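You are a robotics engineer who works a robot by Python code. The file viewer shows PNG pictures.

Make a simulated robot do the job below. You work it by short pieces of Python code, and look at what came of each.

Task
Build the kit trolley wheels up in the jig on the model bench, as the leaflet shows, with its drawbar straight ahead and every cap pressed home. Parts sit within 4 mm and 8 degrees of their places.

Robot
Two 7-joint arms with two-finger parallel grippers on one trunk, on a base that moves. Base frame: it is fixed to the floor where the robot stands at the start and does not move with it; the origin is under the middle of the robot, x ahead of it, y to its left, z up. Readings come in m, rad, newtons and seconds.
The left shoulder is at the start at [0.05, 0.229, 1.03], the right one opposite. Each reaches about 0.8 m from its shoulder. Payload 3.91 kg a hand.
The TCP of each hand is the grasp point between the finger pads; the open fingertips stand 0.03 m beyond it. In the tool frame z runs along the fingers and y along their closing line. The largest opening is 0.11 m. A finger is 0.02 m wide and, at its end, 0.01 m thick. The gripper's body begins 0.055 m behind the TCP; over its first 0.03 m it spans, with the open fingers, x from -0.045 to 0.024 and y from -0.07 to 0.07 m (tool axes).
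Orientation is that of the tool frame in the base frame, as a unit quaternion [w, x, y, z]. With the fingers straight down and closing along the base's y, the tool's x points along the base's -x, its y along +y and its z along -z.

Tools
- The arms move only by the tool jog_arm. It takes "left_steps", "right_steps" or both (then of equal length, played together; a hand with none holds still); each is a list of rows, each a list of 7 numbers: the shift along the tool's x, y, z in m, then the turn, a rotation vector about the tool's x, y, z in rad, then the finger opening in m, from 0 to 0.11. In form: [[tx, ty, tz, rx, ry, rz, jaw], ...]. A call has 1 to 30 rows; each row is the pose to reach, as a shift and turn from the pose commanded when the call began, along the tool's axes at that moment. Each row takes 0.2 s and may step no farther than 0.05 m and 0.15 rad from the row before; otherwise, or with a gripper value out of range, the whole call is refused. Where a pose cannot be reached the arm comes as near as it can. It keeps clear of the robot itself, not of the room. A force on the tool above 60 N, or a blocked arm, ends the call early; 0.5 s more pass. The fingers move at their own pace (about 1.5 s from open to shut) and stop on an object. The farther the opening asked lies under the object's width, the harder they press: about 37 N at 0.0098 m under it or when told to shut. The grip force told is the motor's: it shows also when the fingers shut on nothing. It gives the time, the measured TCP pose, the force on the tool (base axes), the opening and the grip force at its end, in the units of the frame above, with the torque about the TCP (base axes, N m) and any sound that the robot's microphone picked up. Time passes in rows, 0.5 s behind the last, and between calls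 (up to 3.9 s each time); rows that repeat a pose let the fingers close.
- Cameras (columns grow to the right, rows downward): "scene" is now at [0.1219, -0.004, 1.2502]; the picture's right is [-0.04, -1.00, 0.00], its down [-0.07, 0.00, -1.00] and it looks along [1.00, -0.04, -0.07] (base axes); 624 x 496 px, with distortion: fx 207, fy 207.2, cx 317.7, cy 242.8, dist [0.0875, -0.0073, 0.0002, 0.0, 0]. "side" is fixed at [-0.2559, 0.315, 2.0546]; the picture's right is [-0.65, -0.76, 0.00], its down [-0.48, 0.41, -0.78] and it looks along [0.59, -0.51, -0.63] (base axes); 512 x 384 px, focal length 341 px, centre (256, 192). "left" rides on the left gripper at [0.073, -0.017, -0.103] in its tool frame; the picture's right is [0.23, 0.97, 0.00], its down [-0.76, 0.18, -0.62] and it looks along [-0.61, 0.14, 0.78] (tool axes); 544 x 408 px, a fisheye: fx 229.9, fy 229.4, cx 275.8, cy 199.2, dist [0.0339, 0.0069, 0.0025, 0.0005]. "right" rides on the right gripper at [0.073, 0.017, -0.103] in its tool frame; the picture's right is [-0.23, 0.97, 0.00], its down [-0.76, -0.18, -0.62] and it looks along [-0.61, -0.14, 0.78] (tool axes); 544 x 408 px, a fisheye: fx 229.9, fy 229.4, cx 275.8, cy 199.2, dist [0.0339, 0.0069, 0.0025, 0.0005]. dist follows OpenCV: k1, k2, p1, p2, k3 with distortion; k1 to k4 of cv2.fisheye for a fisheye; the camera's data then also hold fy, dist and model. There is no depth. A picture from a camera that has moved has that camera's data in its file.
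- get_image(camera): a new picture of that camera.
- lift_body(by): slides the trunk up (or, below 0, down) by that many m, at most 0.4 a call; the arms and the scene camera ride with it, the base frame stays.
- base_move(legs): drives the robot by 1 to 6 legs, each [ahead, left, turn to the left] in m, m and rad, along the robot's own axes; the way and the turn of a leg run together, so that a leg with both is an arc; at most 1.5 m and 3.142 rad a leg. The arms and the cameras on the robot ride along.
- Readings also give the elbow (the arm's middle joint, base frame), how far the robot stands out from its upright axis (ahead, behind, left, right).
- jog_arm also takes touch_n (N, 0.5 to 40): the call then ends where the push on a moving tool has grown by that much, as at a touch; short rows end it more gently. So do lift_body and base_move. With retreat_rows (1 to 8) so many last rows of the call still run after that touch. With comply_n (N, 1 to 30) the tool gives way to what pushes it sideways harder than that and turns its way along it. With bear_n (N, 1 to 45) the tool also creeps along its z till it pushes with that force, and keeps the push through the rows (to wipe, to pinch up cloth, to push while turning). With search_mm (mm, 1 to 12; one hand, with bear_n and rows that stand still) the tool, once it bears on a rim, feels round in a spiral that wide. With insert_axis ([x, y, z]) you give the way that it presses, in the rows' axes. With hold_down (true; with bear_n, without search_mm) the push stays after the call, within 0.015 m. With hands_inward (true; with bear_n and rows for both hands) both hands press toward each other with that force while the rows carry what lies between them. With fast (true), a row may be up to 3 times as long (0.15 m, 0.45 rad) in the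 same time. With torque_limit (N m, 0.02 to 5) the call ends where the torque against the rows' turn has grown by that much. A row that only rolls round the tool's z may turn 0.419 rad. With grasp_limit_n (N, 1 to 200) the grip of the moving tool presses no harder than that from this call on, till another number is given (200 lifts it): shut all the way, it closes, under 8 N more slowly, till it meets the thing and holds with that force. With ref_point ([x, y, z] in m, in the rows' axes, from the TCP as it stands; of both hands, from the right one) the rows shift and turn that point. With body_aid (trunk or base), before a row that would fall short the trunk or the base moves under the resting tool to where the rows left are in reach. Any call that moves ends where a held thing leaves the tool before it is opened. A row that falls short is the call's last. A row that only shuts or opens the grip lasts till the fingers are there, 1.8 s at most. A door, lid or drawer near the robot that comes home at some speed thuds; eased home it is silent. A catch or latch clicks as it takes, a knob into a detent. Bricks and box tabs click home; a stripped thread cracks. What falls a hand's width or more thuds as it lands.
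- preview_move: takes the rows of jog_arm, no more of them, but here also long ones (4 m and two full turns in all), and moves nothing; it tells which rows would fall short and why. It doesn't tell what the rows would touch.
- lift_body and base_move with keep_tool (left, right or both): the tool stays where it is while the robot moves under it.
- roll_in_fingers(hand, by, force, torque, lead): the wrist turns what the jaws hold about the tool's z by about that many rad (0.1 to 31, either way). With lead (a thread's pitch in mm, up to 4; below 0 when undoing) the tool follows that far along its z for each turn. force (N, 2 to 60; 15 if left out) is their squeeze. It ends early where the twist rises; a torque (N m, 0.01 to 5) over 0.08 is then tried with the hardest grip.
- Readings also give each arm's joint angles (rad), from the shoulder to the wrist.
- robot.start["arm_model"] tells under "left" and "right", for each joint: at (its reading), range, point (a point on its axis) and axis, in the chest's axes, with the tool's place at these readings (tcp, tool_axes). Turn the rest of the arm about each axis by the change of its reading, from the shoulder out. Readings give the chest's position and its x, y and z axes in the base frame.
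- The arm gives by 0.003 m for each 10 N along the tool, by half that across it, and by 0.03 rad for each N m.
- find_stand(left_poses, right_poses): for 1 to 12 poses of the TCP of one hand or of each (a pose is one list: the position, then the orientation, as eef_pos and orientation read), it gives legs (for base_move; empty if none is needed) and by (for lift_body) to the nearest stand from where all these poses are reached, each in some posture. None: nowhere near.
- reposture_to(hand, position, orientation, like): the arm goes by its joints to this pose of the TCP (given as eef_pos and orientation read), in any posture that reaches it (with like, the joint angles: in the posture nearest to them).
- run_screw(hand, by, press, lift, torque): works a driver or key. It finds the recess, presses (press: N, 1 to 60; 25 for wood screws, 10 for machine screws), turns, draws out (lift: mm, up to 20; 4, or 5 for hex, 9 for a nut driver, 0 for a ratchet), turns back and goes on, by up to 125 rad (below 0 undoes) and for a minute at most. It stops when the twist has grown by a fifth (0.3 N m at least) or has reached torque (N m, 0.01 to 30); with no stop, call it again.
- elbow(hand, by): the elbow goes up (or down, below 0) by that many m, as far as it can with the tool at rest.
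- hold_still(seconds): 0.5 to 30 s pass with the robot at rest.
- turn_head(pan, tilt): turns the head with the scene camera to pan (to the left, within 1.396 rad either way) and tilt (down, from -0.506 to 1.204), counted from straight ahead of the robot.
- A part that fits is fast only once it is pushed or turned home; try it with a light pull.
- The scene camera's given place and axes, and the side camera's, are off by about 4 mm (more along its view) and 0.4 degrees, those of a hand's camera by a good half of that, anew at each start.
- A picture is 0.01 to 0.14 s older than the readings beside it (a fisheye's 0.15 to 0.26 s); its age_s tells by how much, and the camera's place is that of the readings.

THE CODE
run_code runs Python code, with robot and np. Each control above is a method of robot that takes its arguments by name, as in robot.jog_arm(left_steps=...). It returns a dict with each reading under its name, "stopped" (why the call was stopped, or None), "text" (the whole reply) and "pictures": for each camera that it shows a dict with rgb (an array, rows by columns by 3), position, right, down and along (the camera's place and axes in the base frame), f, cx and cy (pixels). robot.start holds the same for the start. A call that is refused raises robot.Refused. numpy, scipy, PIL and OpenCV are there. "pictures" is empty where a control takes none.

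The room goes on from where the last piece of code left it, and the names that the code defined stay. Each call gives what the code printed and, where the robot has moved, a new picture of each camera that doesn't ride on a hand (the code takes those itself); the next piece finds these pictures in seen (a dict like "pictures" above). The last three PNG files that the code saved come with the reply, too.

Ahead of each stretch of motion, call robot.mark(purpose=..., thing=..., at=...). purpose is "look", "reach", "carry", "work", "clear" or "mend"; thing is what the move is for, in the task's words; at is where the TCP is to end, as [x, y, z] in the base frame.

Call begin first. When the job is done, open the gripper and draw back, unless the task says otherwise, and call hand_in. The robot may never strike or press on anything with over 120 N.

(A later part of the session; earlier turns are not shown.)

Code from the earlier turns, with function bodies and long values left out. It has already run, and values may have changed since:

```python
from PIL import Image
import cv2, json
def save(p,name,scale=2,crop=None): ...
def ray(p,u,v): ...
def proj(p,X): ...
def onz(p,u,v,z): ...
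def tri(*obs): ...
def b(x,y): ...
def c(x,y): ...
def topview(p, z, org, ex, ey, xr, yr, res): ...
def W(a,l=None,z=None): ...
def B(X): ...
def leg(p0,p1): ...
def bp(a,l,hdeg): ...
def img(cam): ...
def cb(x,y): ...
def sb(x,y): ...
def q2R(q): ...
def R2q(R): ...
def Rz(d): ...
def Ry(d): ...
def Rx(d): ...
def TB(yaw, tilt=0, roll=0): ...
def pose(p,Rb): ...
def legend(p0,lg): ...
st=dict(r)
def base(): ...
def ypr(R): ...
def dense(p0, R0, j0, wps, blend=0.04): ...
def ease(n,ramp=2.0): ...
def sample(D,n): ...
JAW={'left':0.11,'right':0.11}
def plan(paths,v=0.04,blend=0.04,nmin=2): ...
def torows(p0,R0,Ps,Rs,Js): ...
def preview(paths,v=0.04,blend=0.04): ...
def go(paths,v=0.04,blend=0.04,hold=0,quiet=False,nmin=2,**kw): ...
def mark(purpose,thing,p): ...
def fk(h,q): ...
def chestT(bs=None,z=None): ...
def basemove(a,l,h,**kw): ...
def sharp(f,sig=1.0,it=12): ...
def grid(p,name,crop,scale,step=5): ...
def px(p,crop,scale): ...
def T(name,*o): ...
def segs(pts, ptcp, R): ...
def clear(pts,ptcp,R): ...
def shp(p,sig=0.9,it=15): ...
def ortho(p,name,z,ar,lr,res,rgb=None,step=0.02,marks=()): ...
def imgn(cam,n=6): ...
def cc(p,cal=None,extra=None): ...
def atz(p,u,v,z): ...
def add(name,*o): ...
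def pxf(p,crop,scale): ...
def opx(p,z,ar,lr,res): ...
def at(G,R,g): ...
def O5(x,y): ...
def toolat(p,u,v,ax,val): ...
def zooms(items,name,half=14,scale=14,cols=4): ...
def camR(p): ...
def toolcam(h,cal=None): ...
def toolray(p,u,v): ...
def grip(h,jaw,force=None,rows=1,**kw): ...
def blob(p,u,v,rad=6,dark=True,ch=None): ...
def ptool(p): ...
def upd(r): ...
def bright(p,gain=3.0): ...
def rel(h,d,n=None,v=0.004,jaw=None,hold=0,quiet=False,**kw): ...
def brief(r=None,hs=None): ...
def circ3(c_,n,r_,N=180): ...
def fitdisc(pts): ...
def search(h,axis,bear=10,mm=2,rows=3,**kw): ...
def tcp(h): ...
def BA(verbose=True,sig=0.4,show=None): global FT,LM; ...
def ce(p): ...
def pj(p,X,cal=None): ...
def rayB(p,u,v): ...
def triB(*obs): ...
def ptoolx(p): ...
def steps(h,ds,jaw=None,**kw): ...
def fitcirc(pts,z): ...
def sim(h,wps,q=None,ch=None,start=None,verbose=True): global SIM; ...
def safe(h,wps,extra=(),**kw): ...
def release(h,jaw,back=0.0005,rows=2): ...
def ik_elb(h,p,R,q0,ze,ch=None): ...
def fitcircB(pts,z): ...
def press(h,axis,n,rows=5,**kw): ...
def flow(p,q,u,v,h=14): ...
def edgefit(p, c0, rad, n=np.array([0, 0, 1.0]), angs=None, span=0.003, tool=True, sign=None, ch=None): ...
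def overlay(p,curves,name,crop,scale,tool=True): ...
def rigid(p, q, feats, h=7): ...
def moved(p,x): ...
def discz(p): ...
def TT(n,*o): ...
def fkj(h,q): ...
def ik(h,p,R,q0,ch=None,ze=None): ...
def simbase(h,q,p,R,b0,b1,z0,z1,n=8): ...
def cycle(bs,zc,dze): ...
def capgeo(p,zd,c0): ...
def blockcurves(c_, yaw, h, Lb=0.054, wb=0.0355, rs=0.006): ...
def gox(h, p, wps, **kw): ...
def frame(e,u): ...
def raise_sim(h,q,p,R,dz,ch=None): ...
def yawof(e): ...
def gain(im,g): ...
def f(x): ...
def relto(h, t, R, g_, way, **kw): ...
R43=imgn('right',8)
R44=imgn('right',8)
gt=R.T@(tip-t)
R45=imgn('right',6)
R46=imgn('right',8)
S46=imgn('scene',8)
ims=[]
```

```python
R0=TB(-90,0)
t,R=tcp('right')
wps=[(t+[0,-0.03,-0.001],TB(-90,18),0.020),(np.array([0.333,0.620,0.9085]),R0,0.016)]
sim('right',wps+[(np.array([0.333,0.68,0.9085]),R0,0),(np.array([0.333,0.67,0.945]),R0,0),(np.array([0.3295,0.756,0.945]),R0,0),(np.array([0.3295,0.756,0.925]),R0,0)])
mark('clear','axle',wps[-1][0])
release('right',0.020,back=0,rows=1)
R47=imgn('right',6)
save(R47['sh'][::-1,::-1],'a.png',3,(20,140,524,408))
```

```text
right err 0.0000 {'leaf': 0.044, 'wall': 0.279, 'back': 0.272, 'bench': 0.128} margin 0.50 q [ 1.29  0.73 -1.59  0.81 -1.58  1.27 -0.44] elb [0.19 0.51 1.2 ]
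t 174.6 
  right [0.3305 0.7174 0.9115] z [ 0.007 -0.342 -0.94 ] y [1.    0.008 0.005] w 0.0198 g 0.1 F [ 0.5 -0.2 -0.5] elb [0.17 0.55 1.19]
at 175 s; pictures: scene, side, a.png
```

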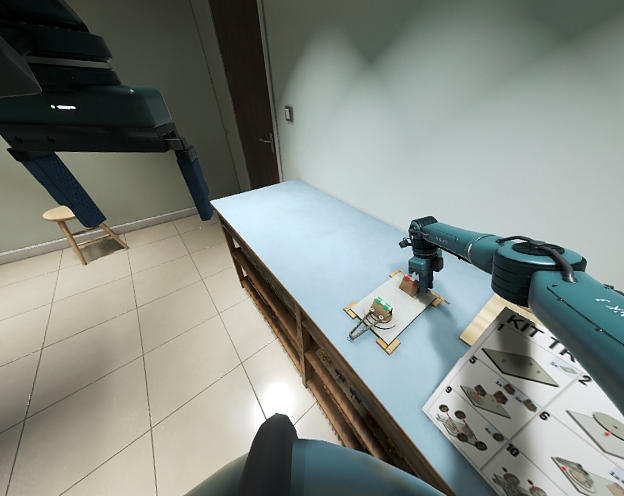

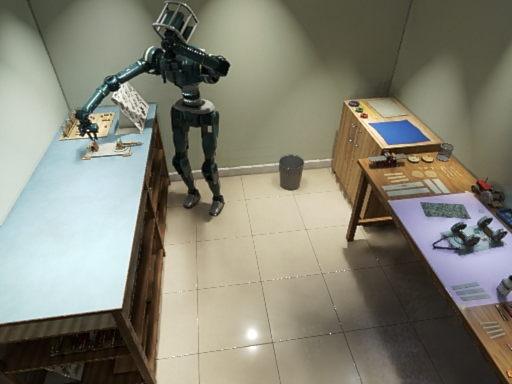

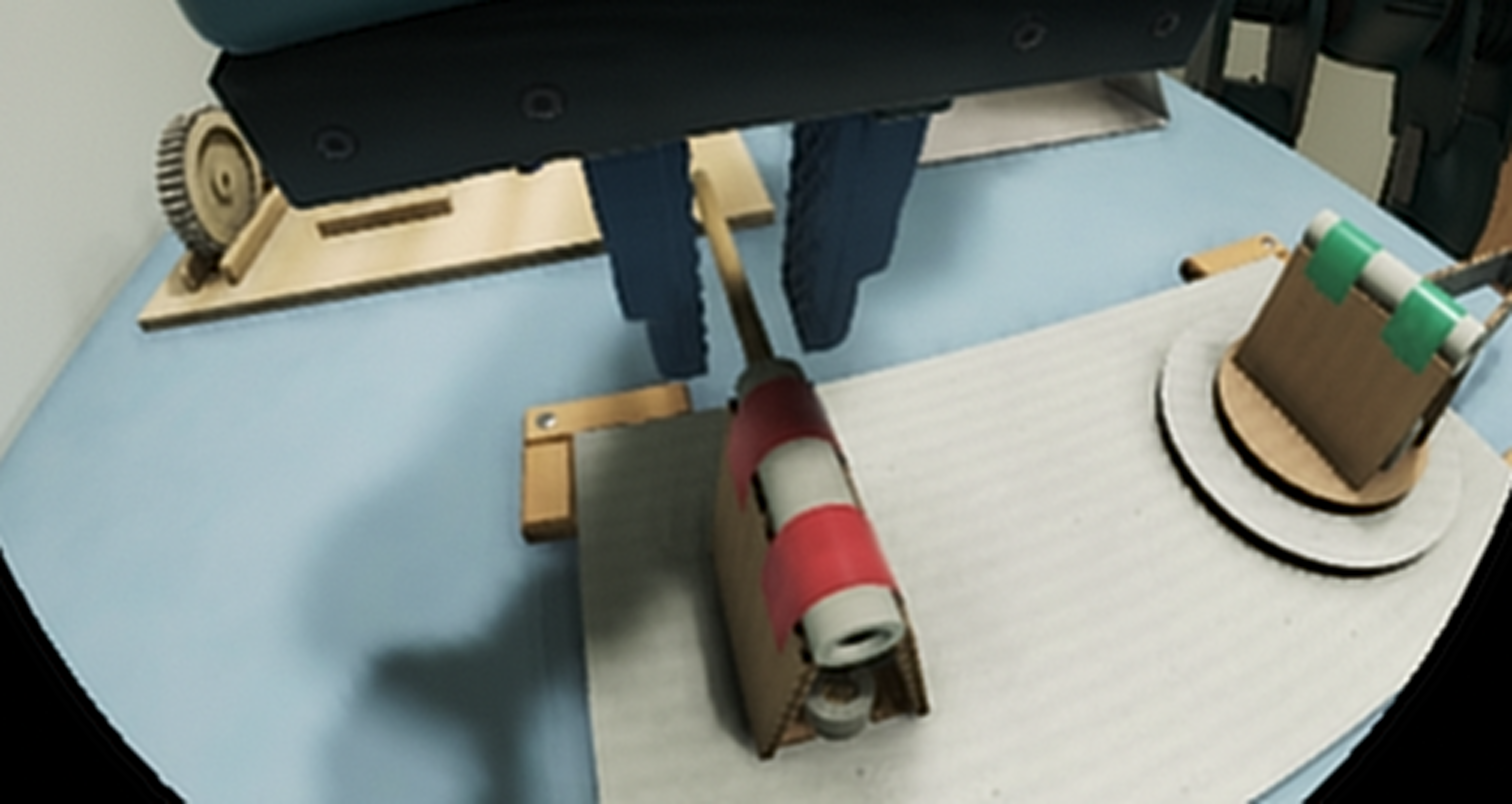

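```python
t,R=tcp('right')
wps=[(t+[0,-0.03,-0.001],TB(-90,16),0.020),(np.array([0.330,0.622,0.9085]),R0,0.020),(np.array([0.332,0.614,0.9085]),R0,0.010)]
mark('reach','axle',wps[-1][0])
safe('right',wps,v=0.025,blend=0.01)
R48=imgn('right',6)
save(R48['sh'][::-1,::-1],'a.png',3,(20,140,524,408))
```

```text
right err 0.0000 {'leaf': 0.044, 'wall': 0.263, 'back': 0.273, 'bench': 0.128} margin 0.50 q [ 1.2   1.18 -1.63  1.31 -1.61  1.15 -0.38] elb [0.21 0.37 1.22]
t 176.6 
  right [0.3315 0.6141 0.9089] z [-0.003  0.004 -1.   ] y [ 1.     0.005 -0.003] w 0.0091 g 0.1 F [0.  0.9 0.2] elb [0.21 0.36 1.22]
at 177 s; pictures: scene, side, a.png
```

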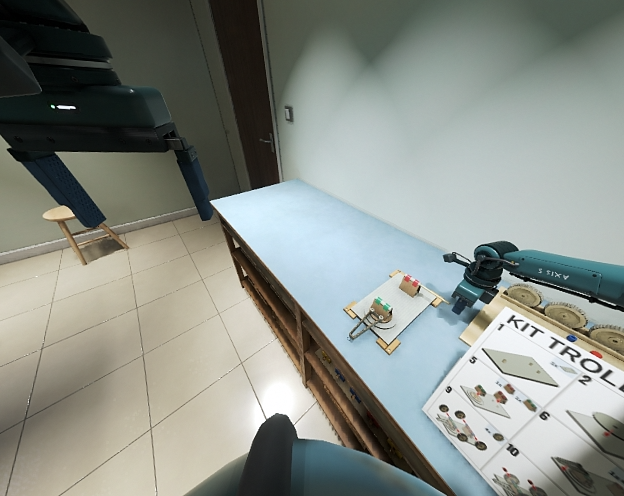

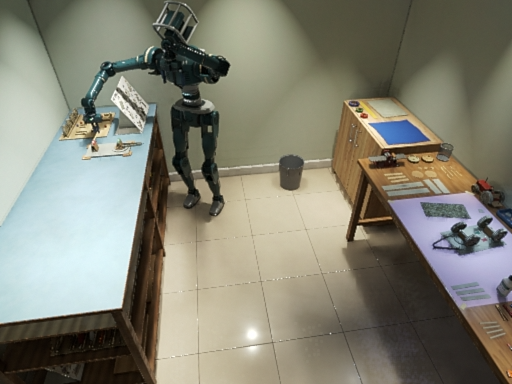

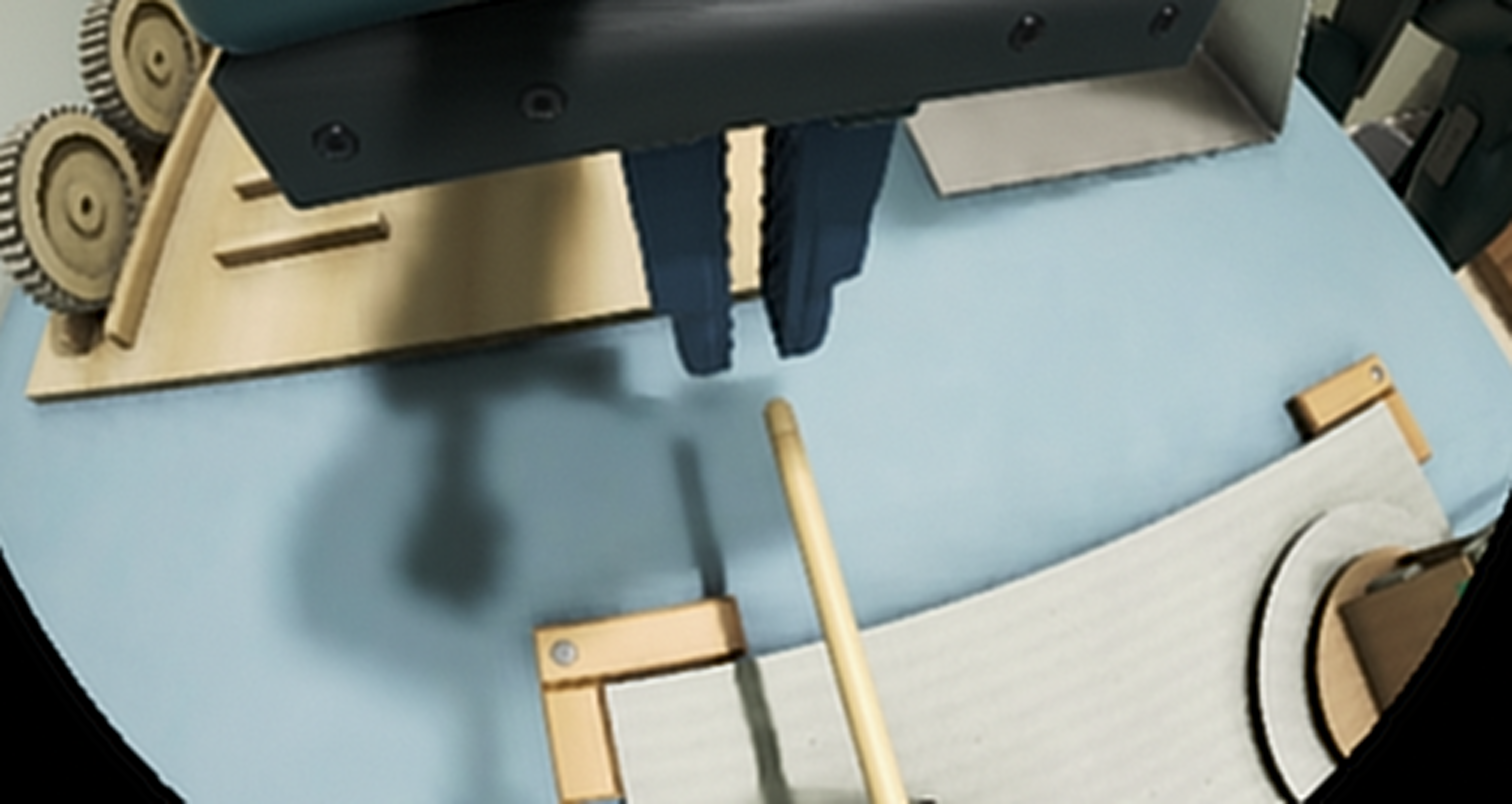

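```python
f=pxf(R48,(20,140),3)
for z in (0.881,0.884,0.8865):
    print(z,atz(*f(778,402),z),atz(*f(882,790),z), toolat(*f(778,402),2,0.9089-z))
f7=pxf(R47,(20,140),3)
print(triB(f(778,402),f7(701,172)))
print(triB(f(564,653),f7(545,421)),LM['sBR'])
```

```text
0.881 [0.3296 0.6348 0.881 ] [0.3302 0.7134 0.881 ] [ 0.0202 -0.0023  0.0279]
0.884 [0.33  0.636 0.884] [0.3307 0.7128 0.884 ] [ 0.0214 -0.0019  0.0249]
0.8865 [0.3304 0.637  0.8865] [0.331  0.7123 0.8865] [ 0.0224 -0.0015  0.0224]
(array([0.3297, 0.6364, 0.8852]), [0.0005, 0.0005])
(array([0.3914, 0.6731, 0.8286]), [0.0003, 0.0003]) [0.3909 0.6729 0.8267]
at 177 s; pictures: none, as the robot has not moved
```

```python
mark('work','axle',[0.333,0.679,0.9085])
ds=[[0.001,0.004,-0.0005],[0.002,0.009,-0.001]]+[[0.0015,0.009+0.0555*(i+1)/11,-0.001] for i in range(11)]
steps('right',ds,jaw=0.0,touch_n=4,grasp_limit_n=15)
R49=imgn('right',6)
save(R49['sh'][::-1,::-1],'a.png',3,(20,140,524,408))
```

```text
t 179.7 ['heard: snap']
  right [0.3327 0.6791 0.9059] z [-0.003  0.005 -1.   ] y [ 1.     0.005 -0.003] w 0.0001 g 28.8 F [-0.2 -0.2  0. ] elb [0.21 0.43 1.21]
at 180 s; pictures: scene, side, a.png
```

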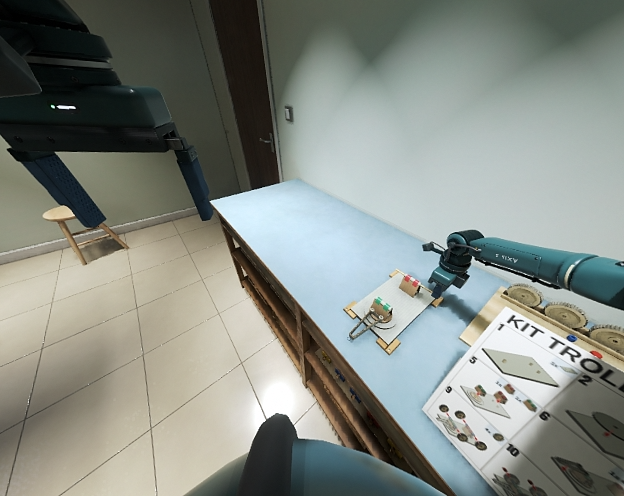

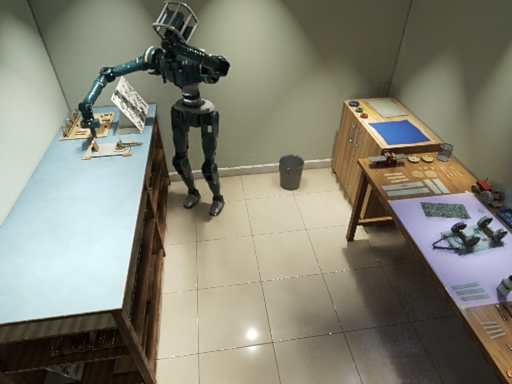

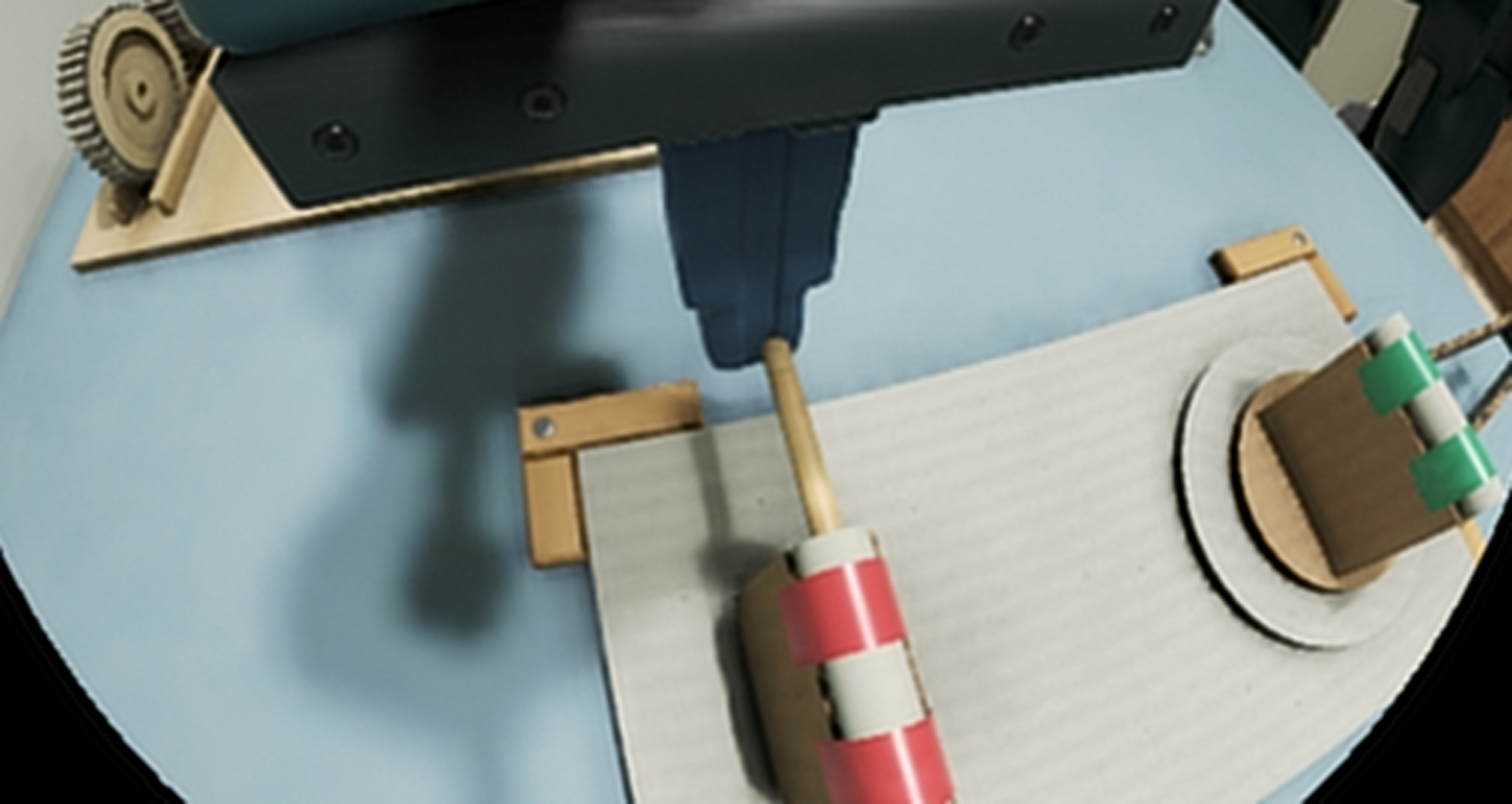

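```python
f=pxf(R49,(20,140),3)
print('tail',atz(*f(776,342),0.8865),'tube end',atz(*f(830,532),0.8925),'mid',atz(*f(878,686),0.8935), 'tool',toolat(*f(878,686),2,0.9059-0.8935))
mark('mend','red axle block',[0.330,0.7563,0.925])
wps=[(np.array([0.3325,0.674,0.915]),R0,0),(np.array([0.332,0.678,0.940]),R0,0),(np.array([0.3305,0.750,0.942]),R0,0),(np.array([0.3305,0.7563,0.932]),R0,0)]
safe('right',wps,v=0.022,blend=0.015)
R50=imgn('right',6)
save(R50['sh'][::-1,::-1],'a.png',3,(20,140,524,408))
```

```text
tail [0.3282 0.6893 0.8865] tube end [0.3292 0.7307 0.8925] mid [0.3288 0.7584 0.8935] tool [ 0.0794 -0.003   0.0124]
right err 0.0000 {'leaf': 0.055, 'wall': 0.293, 'back': 0.272, 'bench': 0.133} margin 0.71 q [ 1.29  0.74 -1.57  0.82 -1.59  1.29 -0.44] elb [0.19 0.5  1.21]
t 181.6 
  right [0.3314 0.7556 0.9343] z [ 0.004 -0.004 -1.   ] y [ 1.    -0.003  0.004] w 0.0001 g 28.6 F [ 0.2  0.1 -0.1] elb [0.19 0.5  1.21]
at 182 s; pictures: scene, side, a.png
```

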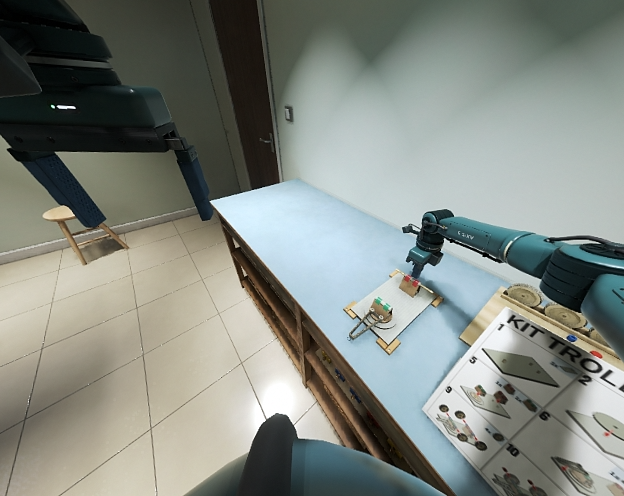

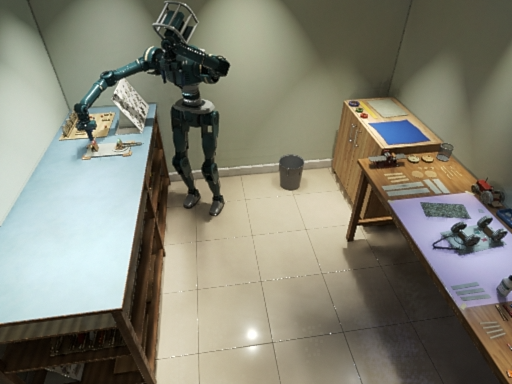

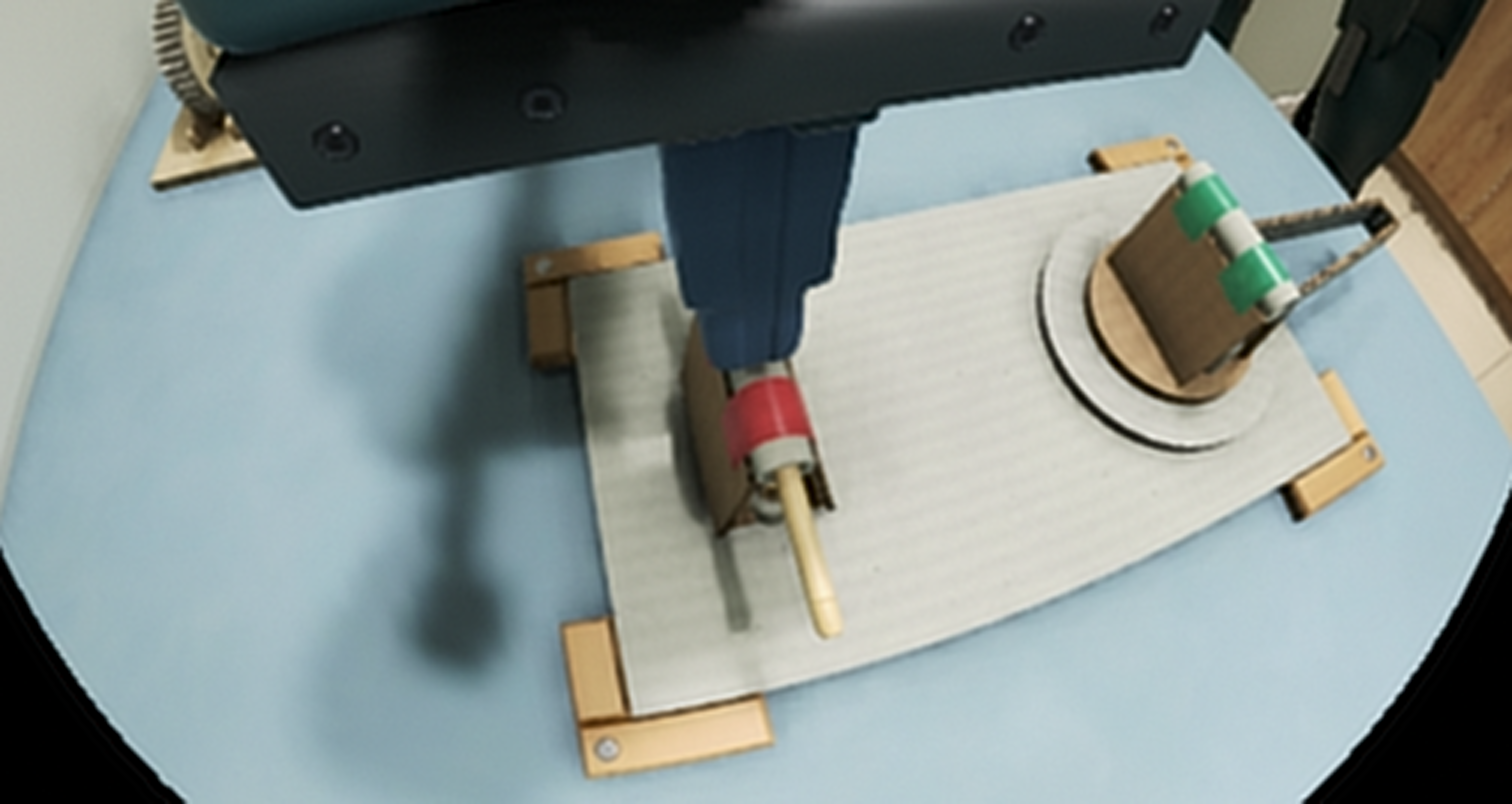

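```python
f=pxf(R50,(20,140),3)
def addscrews(p,rad=3):
    for n in ('sFL','sFR','sBL','sBR'):
        u,v=pj(p,LM[n])[0]
        print(n,round(u,1),round(v,1))
add('sBL',f(607,748));add('sFL',f(1369,454));add('sBR',f(543,265));add('sFR',f(1172,146))
f9=pxf(R49,(20,140),3);add('sBR',f9(543,427));add('sFR',f9(1300,239))
f8=pxf(R48,(20,140),3);add('sBR',f8(564,653));add('sFR',f8(1377,373))
BA(show=['sFL','sFR','sBL','sBR'])
print('left tip',atz(*f(830,633),0.8865),'tube L',atz(*f(787,468),0.8865))
print(ptoolx(R50)[0])
steps('right',[[-0.001,0.0005,-0.003]]+[[-0.001,0.0005,-0.003-0.0015*(i+1)] for i in range(9)],touch_n=9)
R51=imgn('right',6)
save(R51['sh'][::-1,::-1],'a.png',3,(20,140,524,408))
```

```text
right [ 0.5  2.7 -2.5 -3.6  0.1 -1.6] +- [0.2 0.5 0.5 1.3 1.1 1. ]
sFL      [0.0989 0.8414 0.8268] [0.4 0.4 0.8] [0.3, 0.3, 0.4, 0.8, 0.3, 0.6, 0.1, 0.2]
sFR      [0.0984 0.6737 0.827 ] [0.3 0.4 0.8] [0.8, 0.2, 0.1, 0.0, 0.3, 0.2, 0.2, 0.2]
sBR      [0.391  0.6729 0.8269] [0.4 0.4 0.8] [0.3, 0.2, 0.3, 0.5, 0.5, 0.2, 0.1, 0.2]
sBL      [0.391  0.8408 0.8269] [0.6 0.4 0.8] [0.1, 0.2, 1.2, 0.1, 0.1, 0.1, 0.0]
left tip [0.3296 0.8232 0.8865] tube L [0.3289 0.7849 0.8865]
[0.3317 0.7557 0.9335]
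t 184.1 ["stopped in row 10 (right hand): the force on the tool changed by as much as was asked; the commanded pose now lies on the row's line, as far along as the tool got"]
  right [0.3309 0.7554 0.9238] z [ 0.007 -0.002 -1.   ] y [ 1.    -0.003  0.007] w 0.0001 g 28.4 F [ 1.1 -0.2  3.6] elb [0.19 0.51 1.2 ]
at 184 s; pictures: scene, side, a.png
```

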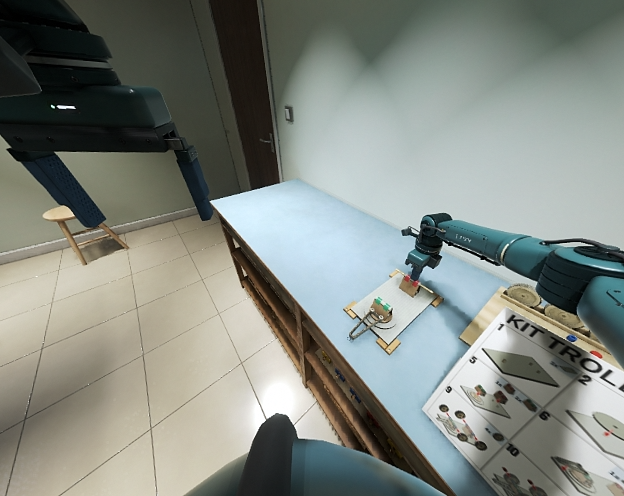

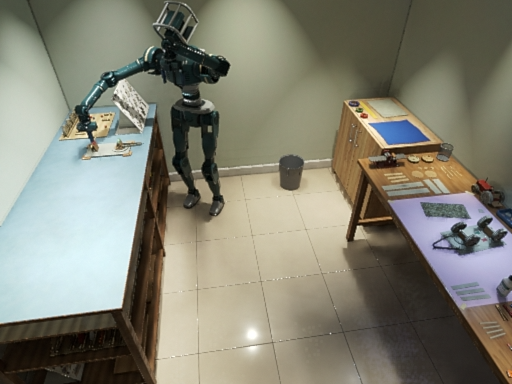

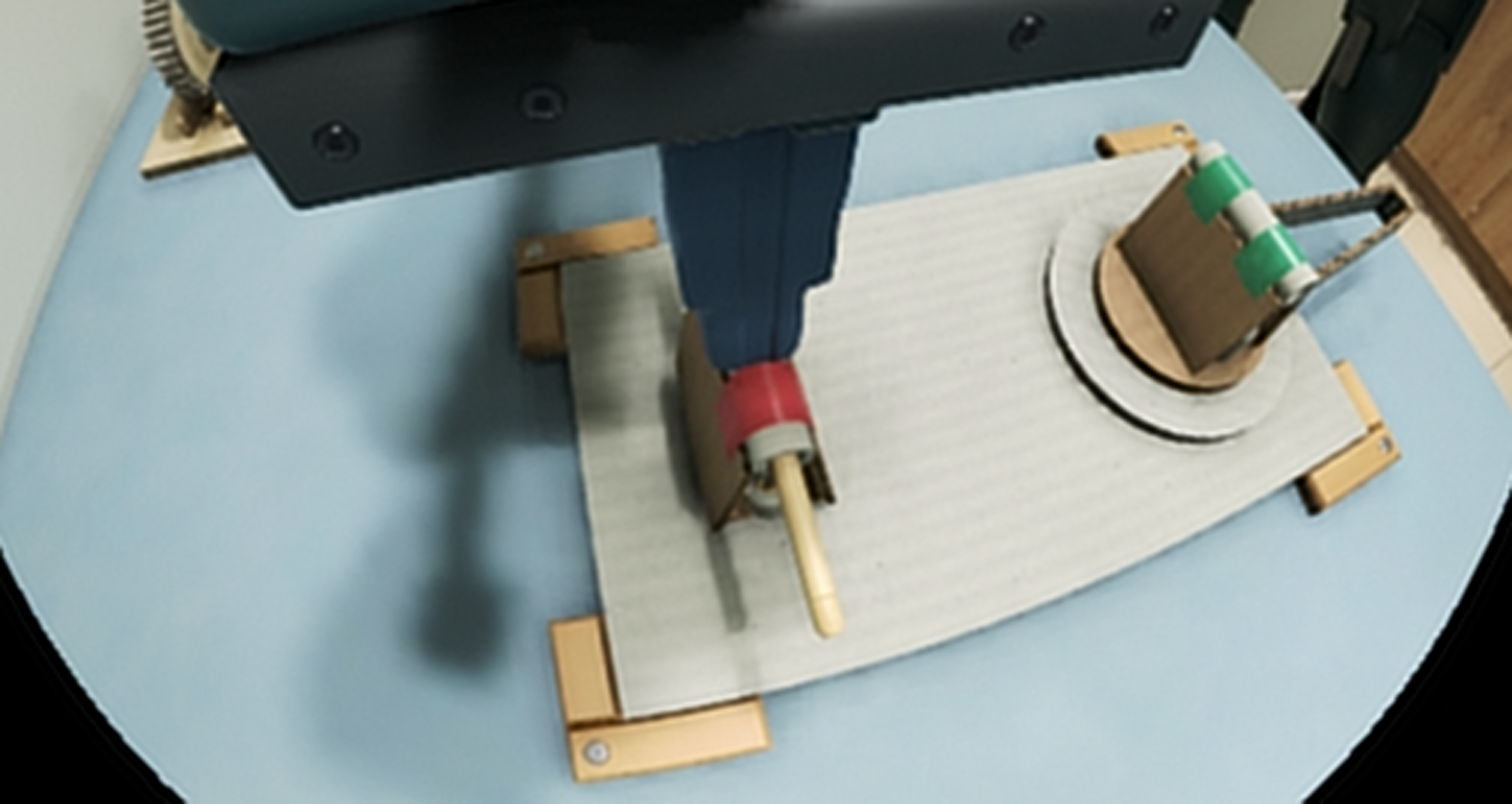

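```python
Ra=TB(-90,20);ga=np.array([0,0,0.0235])
print(LM['a2L'],LM['a1L'],LM['a1R'])
G=np.array([0.3206,0.297,0.843])
hov=at(G+[0,0,0.028],Ra,ga)
wps=[(np.array([0.331,0.745,0.955]),R0,0.0),(np.array([0.335,0.55,0.965]),TB(-90,10),0.01),(hov+[0.004,0.03,0.035],Ra,0.022),(hov,Ra,0.022)]
q=sim('right',wps+[(at(G,Ra,ga),Ra,0.022)])
print(SIM)
```

```text
[0.3206 0.3621 0.8429] [0.3552 0.3621 0.8429] [0.3521 0.2277 0.8431]
right err 0.0000 {'leaf': 0.034, 'wall': 0.114, 'back': 0.27, 'bench': 0.084} margin 0.60 q [ 1.07  1.64 -1.93  1.5  -1.71  1.   -0.56] elb [0.17 0.24 1.27]
{'leaf': 0.034, 'wall': 0.114, 'back': 0.27, 'bench': 0.084, 'err': np.float64(8.062823458507782e-06), 'margin': np.float64(0.5962003133293925), 'ok': True}
at 184 s; pictures: none, as the robot has not moved
```

```python
mark('reach','axle',at(G,Ra,ga))
safe('right',wps,v=0.04,blend=0.03)
R52=imgn('right',6)
save(R52['sh'][::-1,::-1],'a.png',3,(20,140,524,408))
```

```text
right err 0.0000 {'leaf': 0.043, 'wall': 0.114, 'back': 0.27, 'bench': 0.112} margin 0.60 q [ 1.1   1.71 -1.87  1.56 -1.73  1.08 -0.57] elb [0.16 0.22 1.28]
t 187.3 
  right [0.3201 0.3056 0.8929] z [-0.005 -0.343 -0.939] y [ 1.     0.001 -0.005] w 0.0217 g 0.1 F [-0.1  0.   0.8] elb [0.16 0.22 1.28]
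at 187 s; pictures: scene, side, a.png
```

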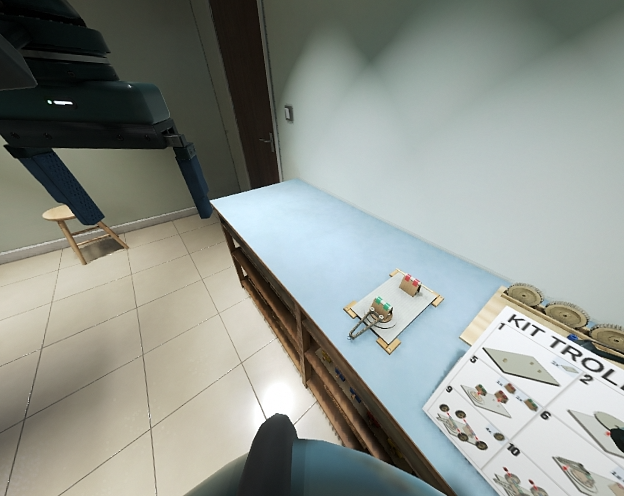

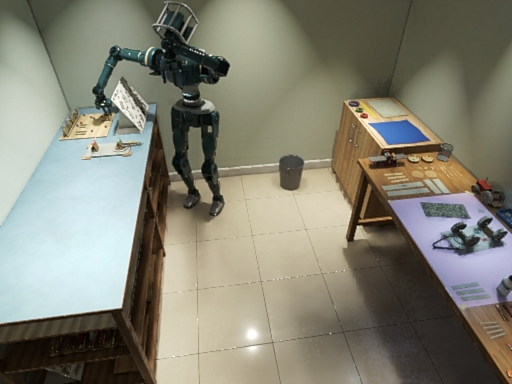

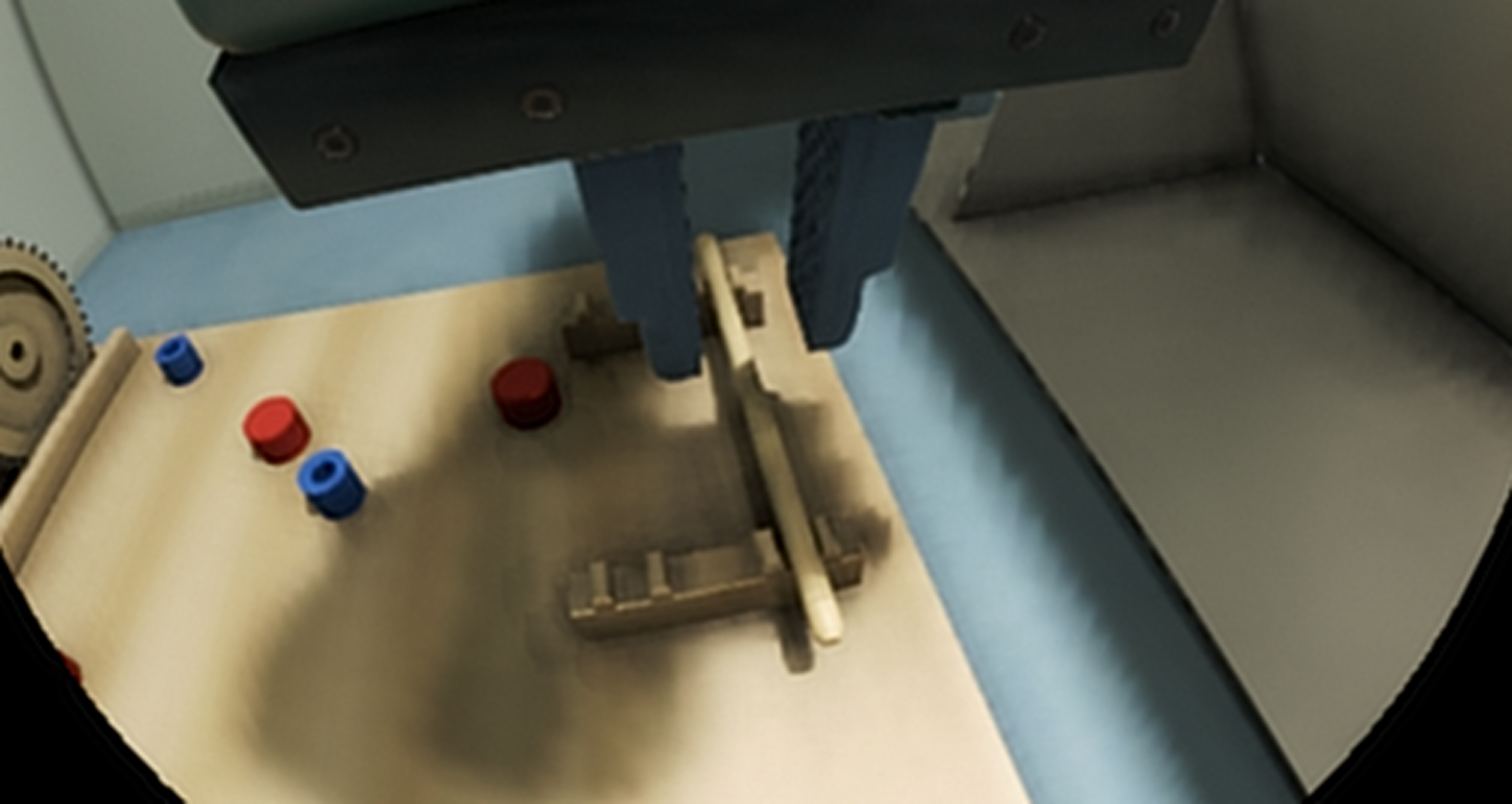

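```python
f=pxf(R52,(20,140),3)
add('b3',f(323,468));add('b4',f(174,348));add('red3',f(273,415));add('red4',f(524,378));add('w4',f(17,351));add('a2L',f(829,637))
BA(show=['b3','b4','red3','red4','w4','a2L'])
eL=atz(*f(829,637),0.843);eR=atz(*f(706,238),0.843);print(eL,eR,np.degrees(np.arctan2(eL[0]-eR[0],eL[1]-eR[1])))
print(ptoolx(R52)[0],ypr(ptoolx(R52)[1]))
print(gt)
save(R52['sh'][::-1,::-1],'a.png',10,(60,240,150,330))
```

```text
right [ 0.5  2.7 -2.6 -3.6  0.2 -1.4] +- [0.2 0.5 0.5 1.3 1.1 1. ]
w4       [0.5604 0.258  0.8661] [0.7 0.7 0.8] [0.5, 0.2, 0.5, 0.5, 0.1, 0.2, 0.3, 0.8]
red3     [0.4599 0.2715 0.8372] [0.4 0.5 0.8] [0.9, 0.7, 0.3, 0.5, 0.2, 0.7, 0.4, 0.7]
b3       [0.4346 0.296  0.8384] [0.3 0.5 0.8] [0.1, 0.4, 0.2, 0.3, 0.2, 0.4, 0.5, 0.6]
red4     [0.3795 0.2707 0.8373] [0.4 0.6 0.8] [0.4, 1.9, 0.8, 0.4]
b4       [0.5179 0.2314 0.8383] [0.5 0.7 0.8] [0.8, 0.5, 0.1, 0.4, 0.2, 0.6, 0.2, 0.2]
a2L      [0.3206 0.3621 0.843 ] [0.4 0.4 0.9] [0.0, 0.5, 0.5, 0.2, 0.2, 0.3]
[0.3208 0.3621 0.843 ] [0.3196 0.2276 0.843 ] 0.4849826655618249
[0.3204 0.3067 0.8923] ('z', array([-0.001, -0.341, -0.94 ]), 'y', array([ 1.   ,  0.001, -0.001]))
[0.0598 0.0003 0.0024]
at 187 s; pictures: a.png
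```

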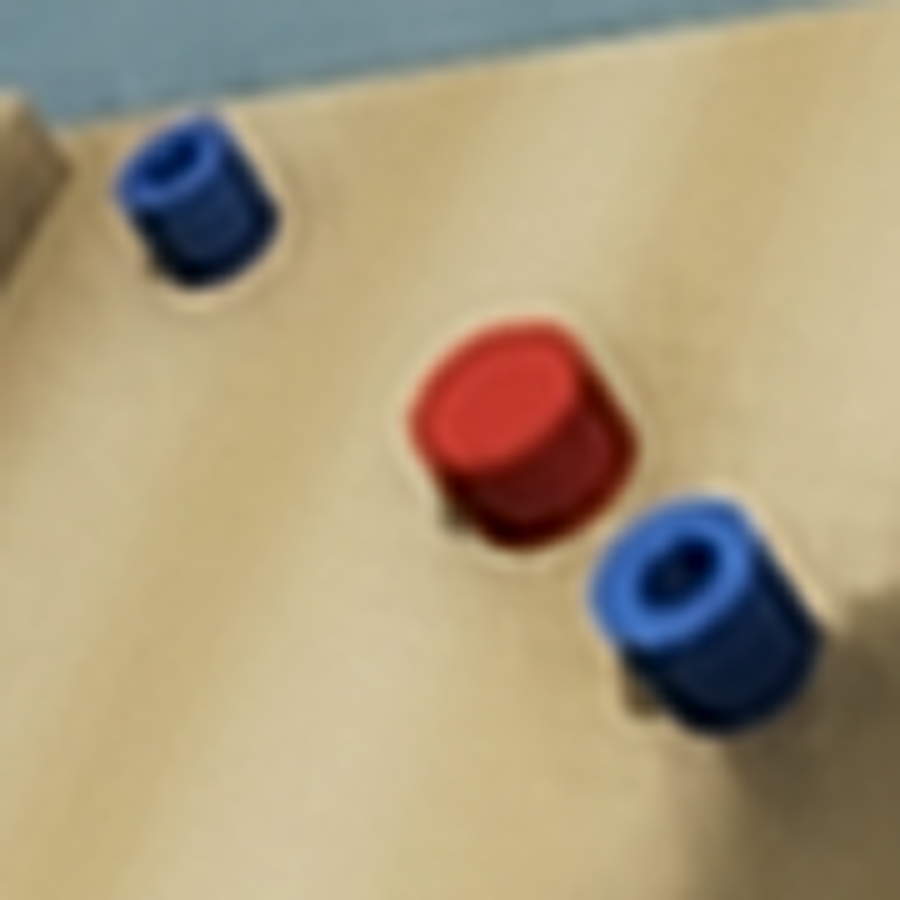

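```python
G=np.array([0.3202,0.298,0.843]);Ra2=TB(-90.4,20)
gox('right',R52,[(at(G,Ra2,ga),Ra2,0.018)],v=0.012)
grip('right',0.0,force=15)
R53=imgn('right',8)
save(R53['sh'][::-1,::-1],'a.png',3,(20,140,524,408))
ims=[cv2.resize(p['sh'][::-1,::-1][230:360,240:340],None,fx=7,fy=7,interpolation=cv2.INTER_CUBIC) for p in (R43,R53)]
Image.fromarray(np.hstack(ims)).save('b.png')
```

```text
t 188.6 
  right [0.3198 0.3049 0.8645] z [-0.008 -0.342 -0.939] y [ 1.    -0.008 -0.005] w 0.0186 g 0.0 F [-0.2 -0.7  0.1] elb [0.17 0.24 1.27]
t 190.1 
  right [0.32   0.3049 0.8646] z [-0.007 -0.343 -0.939] y [ 1.    -0.008 -0.005] w 0.0051 g 15.5 F [ 0.3 -0.4  0.6] elb [0.17 0.24 1.27]
at 190 s; pictures: scene, side, a.png, b.png
```

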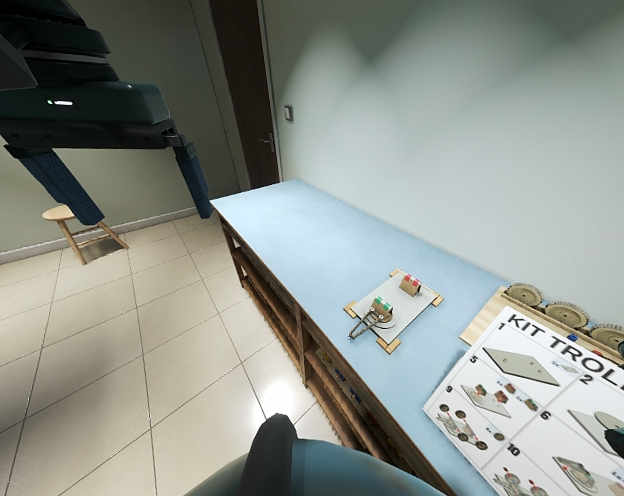

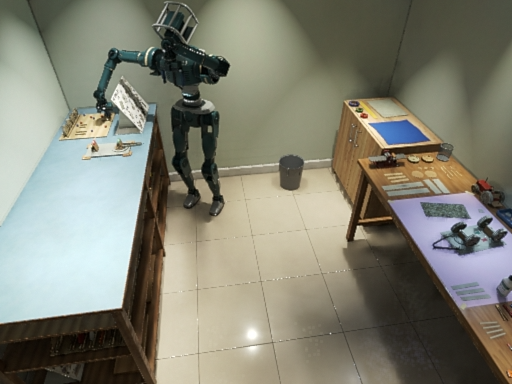

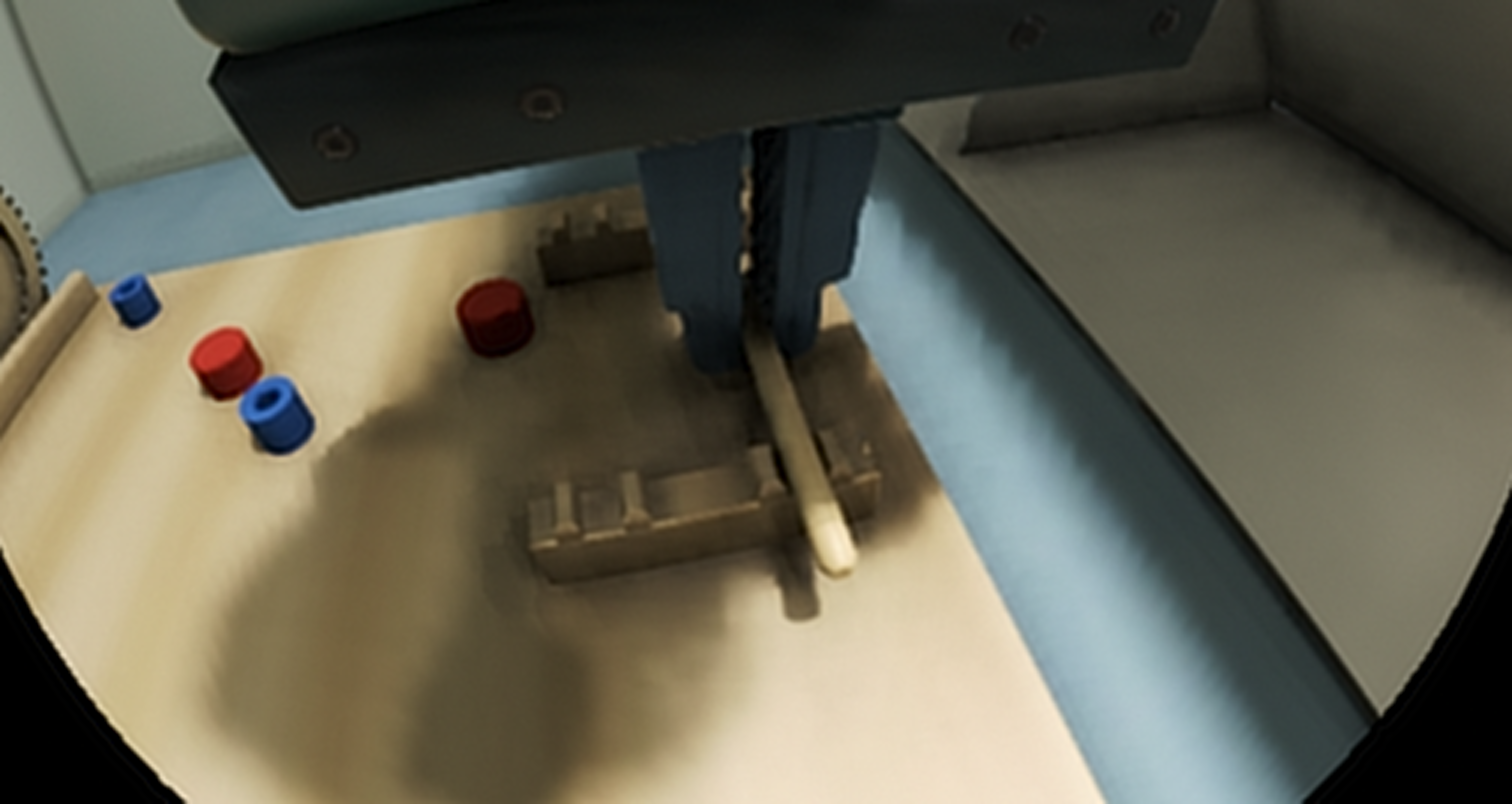

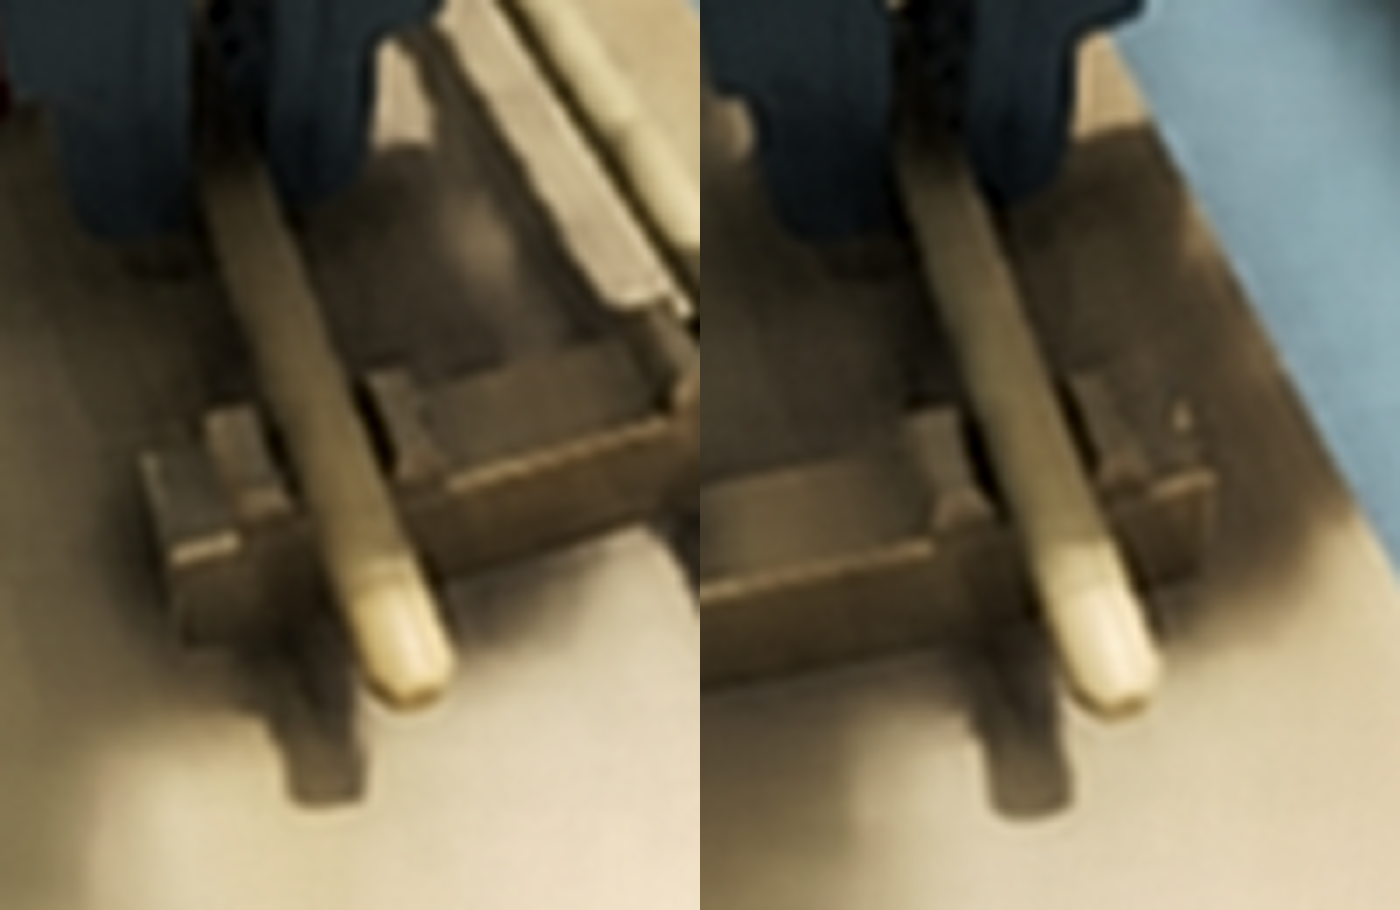

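```python
f=pxf(R53,(20,140),3)
add('b3',f(266,398));add('b4',f(129,287));add('red3',f(221,346));add('red4',f(493,300))
BA(show=['b3','b4','red3','red4'])
t,R=ptoolx(R53);print(t,ypr(R))
tipW=atz(*f(839,569),0.843);gt2=R.T@(tipW-t);ax2=R.T@np.array([0,1.,0]);print(tipW,gt2,ax2, gt)
t3,R3=ptoolx(R43);print(t3, R3.T@(atz(*pxf(R43,(20,140),3)(837,567),0.843)-t3))
P0=np.array([0.170,0.7135,0.8875])
wps=[(t+[0,0.002,0.03],Ra2,0),(np.array([0.325,0.36,0.955]),Ra,0),(np.array([0.32,0.62,0.965]),Ra,0),(np.array([0.25,0.660,0.945]),Ra,0),(at(P0+[0.01,0,0.006],Ra,gt2),Ra,0),(at(P0,Ra,gt2),Ra,0)]
print(wps[-1][0])
q=sim('right',wps)
sim('right',[(wps[-1][0]+[0,0.045,0],Ra,0),(np.array([0.17,0.615,0.905]),Ra,0),(np.array([0.17,0.685,0.905]),Ra,0)],q=q,start=wps[-1][:2])
```

```text
right [ 0.5  2.8 -2.7 -3.7  0.1 -1.5] +- [0.2 0.5 0.5 1.3 1.1 1. ]
red3     [0.4598 0.2715 0.8373] [0.4 0.5 0.8] [0.8, 0.3, 0.5, 0.3, 0.7, 0.4, 0.7, 0.4]
b3       [0.4346 0.296  0.8386] [0.3 0.5 0.8] [0.4, 0.2, 0.3, 0.2, 0.3, 0.5, 0.7, 0.3]
red4     [0.3793 0.2706 0.8373] [0.4 0.6 0.8] [0.5, 2.0, 0.7, 0.3, 0.3]
b4       [0.5179 0.2314 0.8384] [0.5 0.7 0.8] [0.5, 0.1, 0.4, 0.2, 0.7, 0.3, 0.1, 0.3]
[0.3205 0.3052 0.8634] ('z', array([-0.007, -0.341, -0.94 ]), 'y', array([ 1.   , -0.006, -0.005]))
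[0.3206 0.3617 0.843 ] [ 0.0601 -0.0002 -0.0001] [ 0.94   -0.0063 -0.341 ] [0.0598 0.0003 0.0024]
[0.3548 0.3069 0.8654] [ 0.0594 -0.0004  0.0024]
[0.1702 0.657  0.9079]
right err 0.0000 {'leaf': 0.009, 'wall': 0.115, 'back': 0.28, 'bench': 0.09} margin 0.35 q [ 1.15  0.93 -1.56  1.59 -1.78  1.6   0.17] elb [0.2  0.44 1.19]
right err 0.0000 {'leaf': 0.002, 'wall': 0.294, 'back': 0.434, 'bench': 0.124} margin 0.39 q [ 1.16  0.84 -1.55  1.48 -1.77  1.61  0.15] elb [0.2  0.47 1.18]
at 190 s; pictures: none, as the robot has not moved
```

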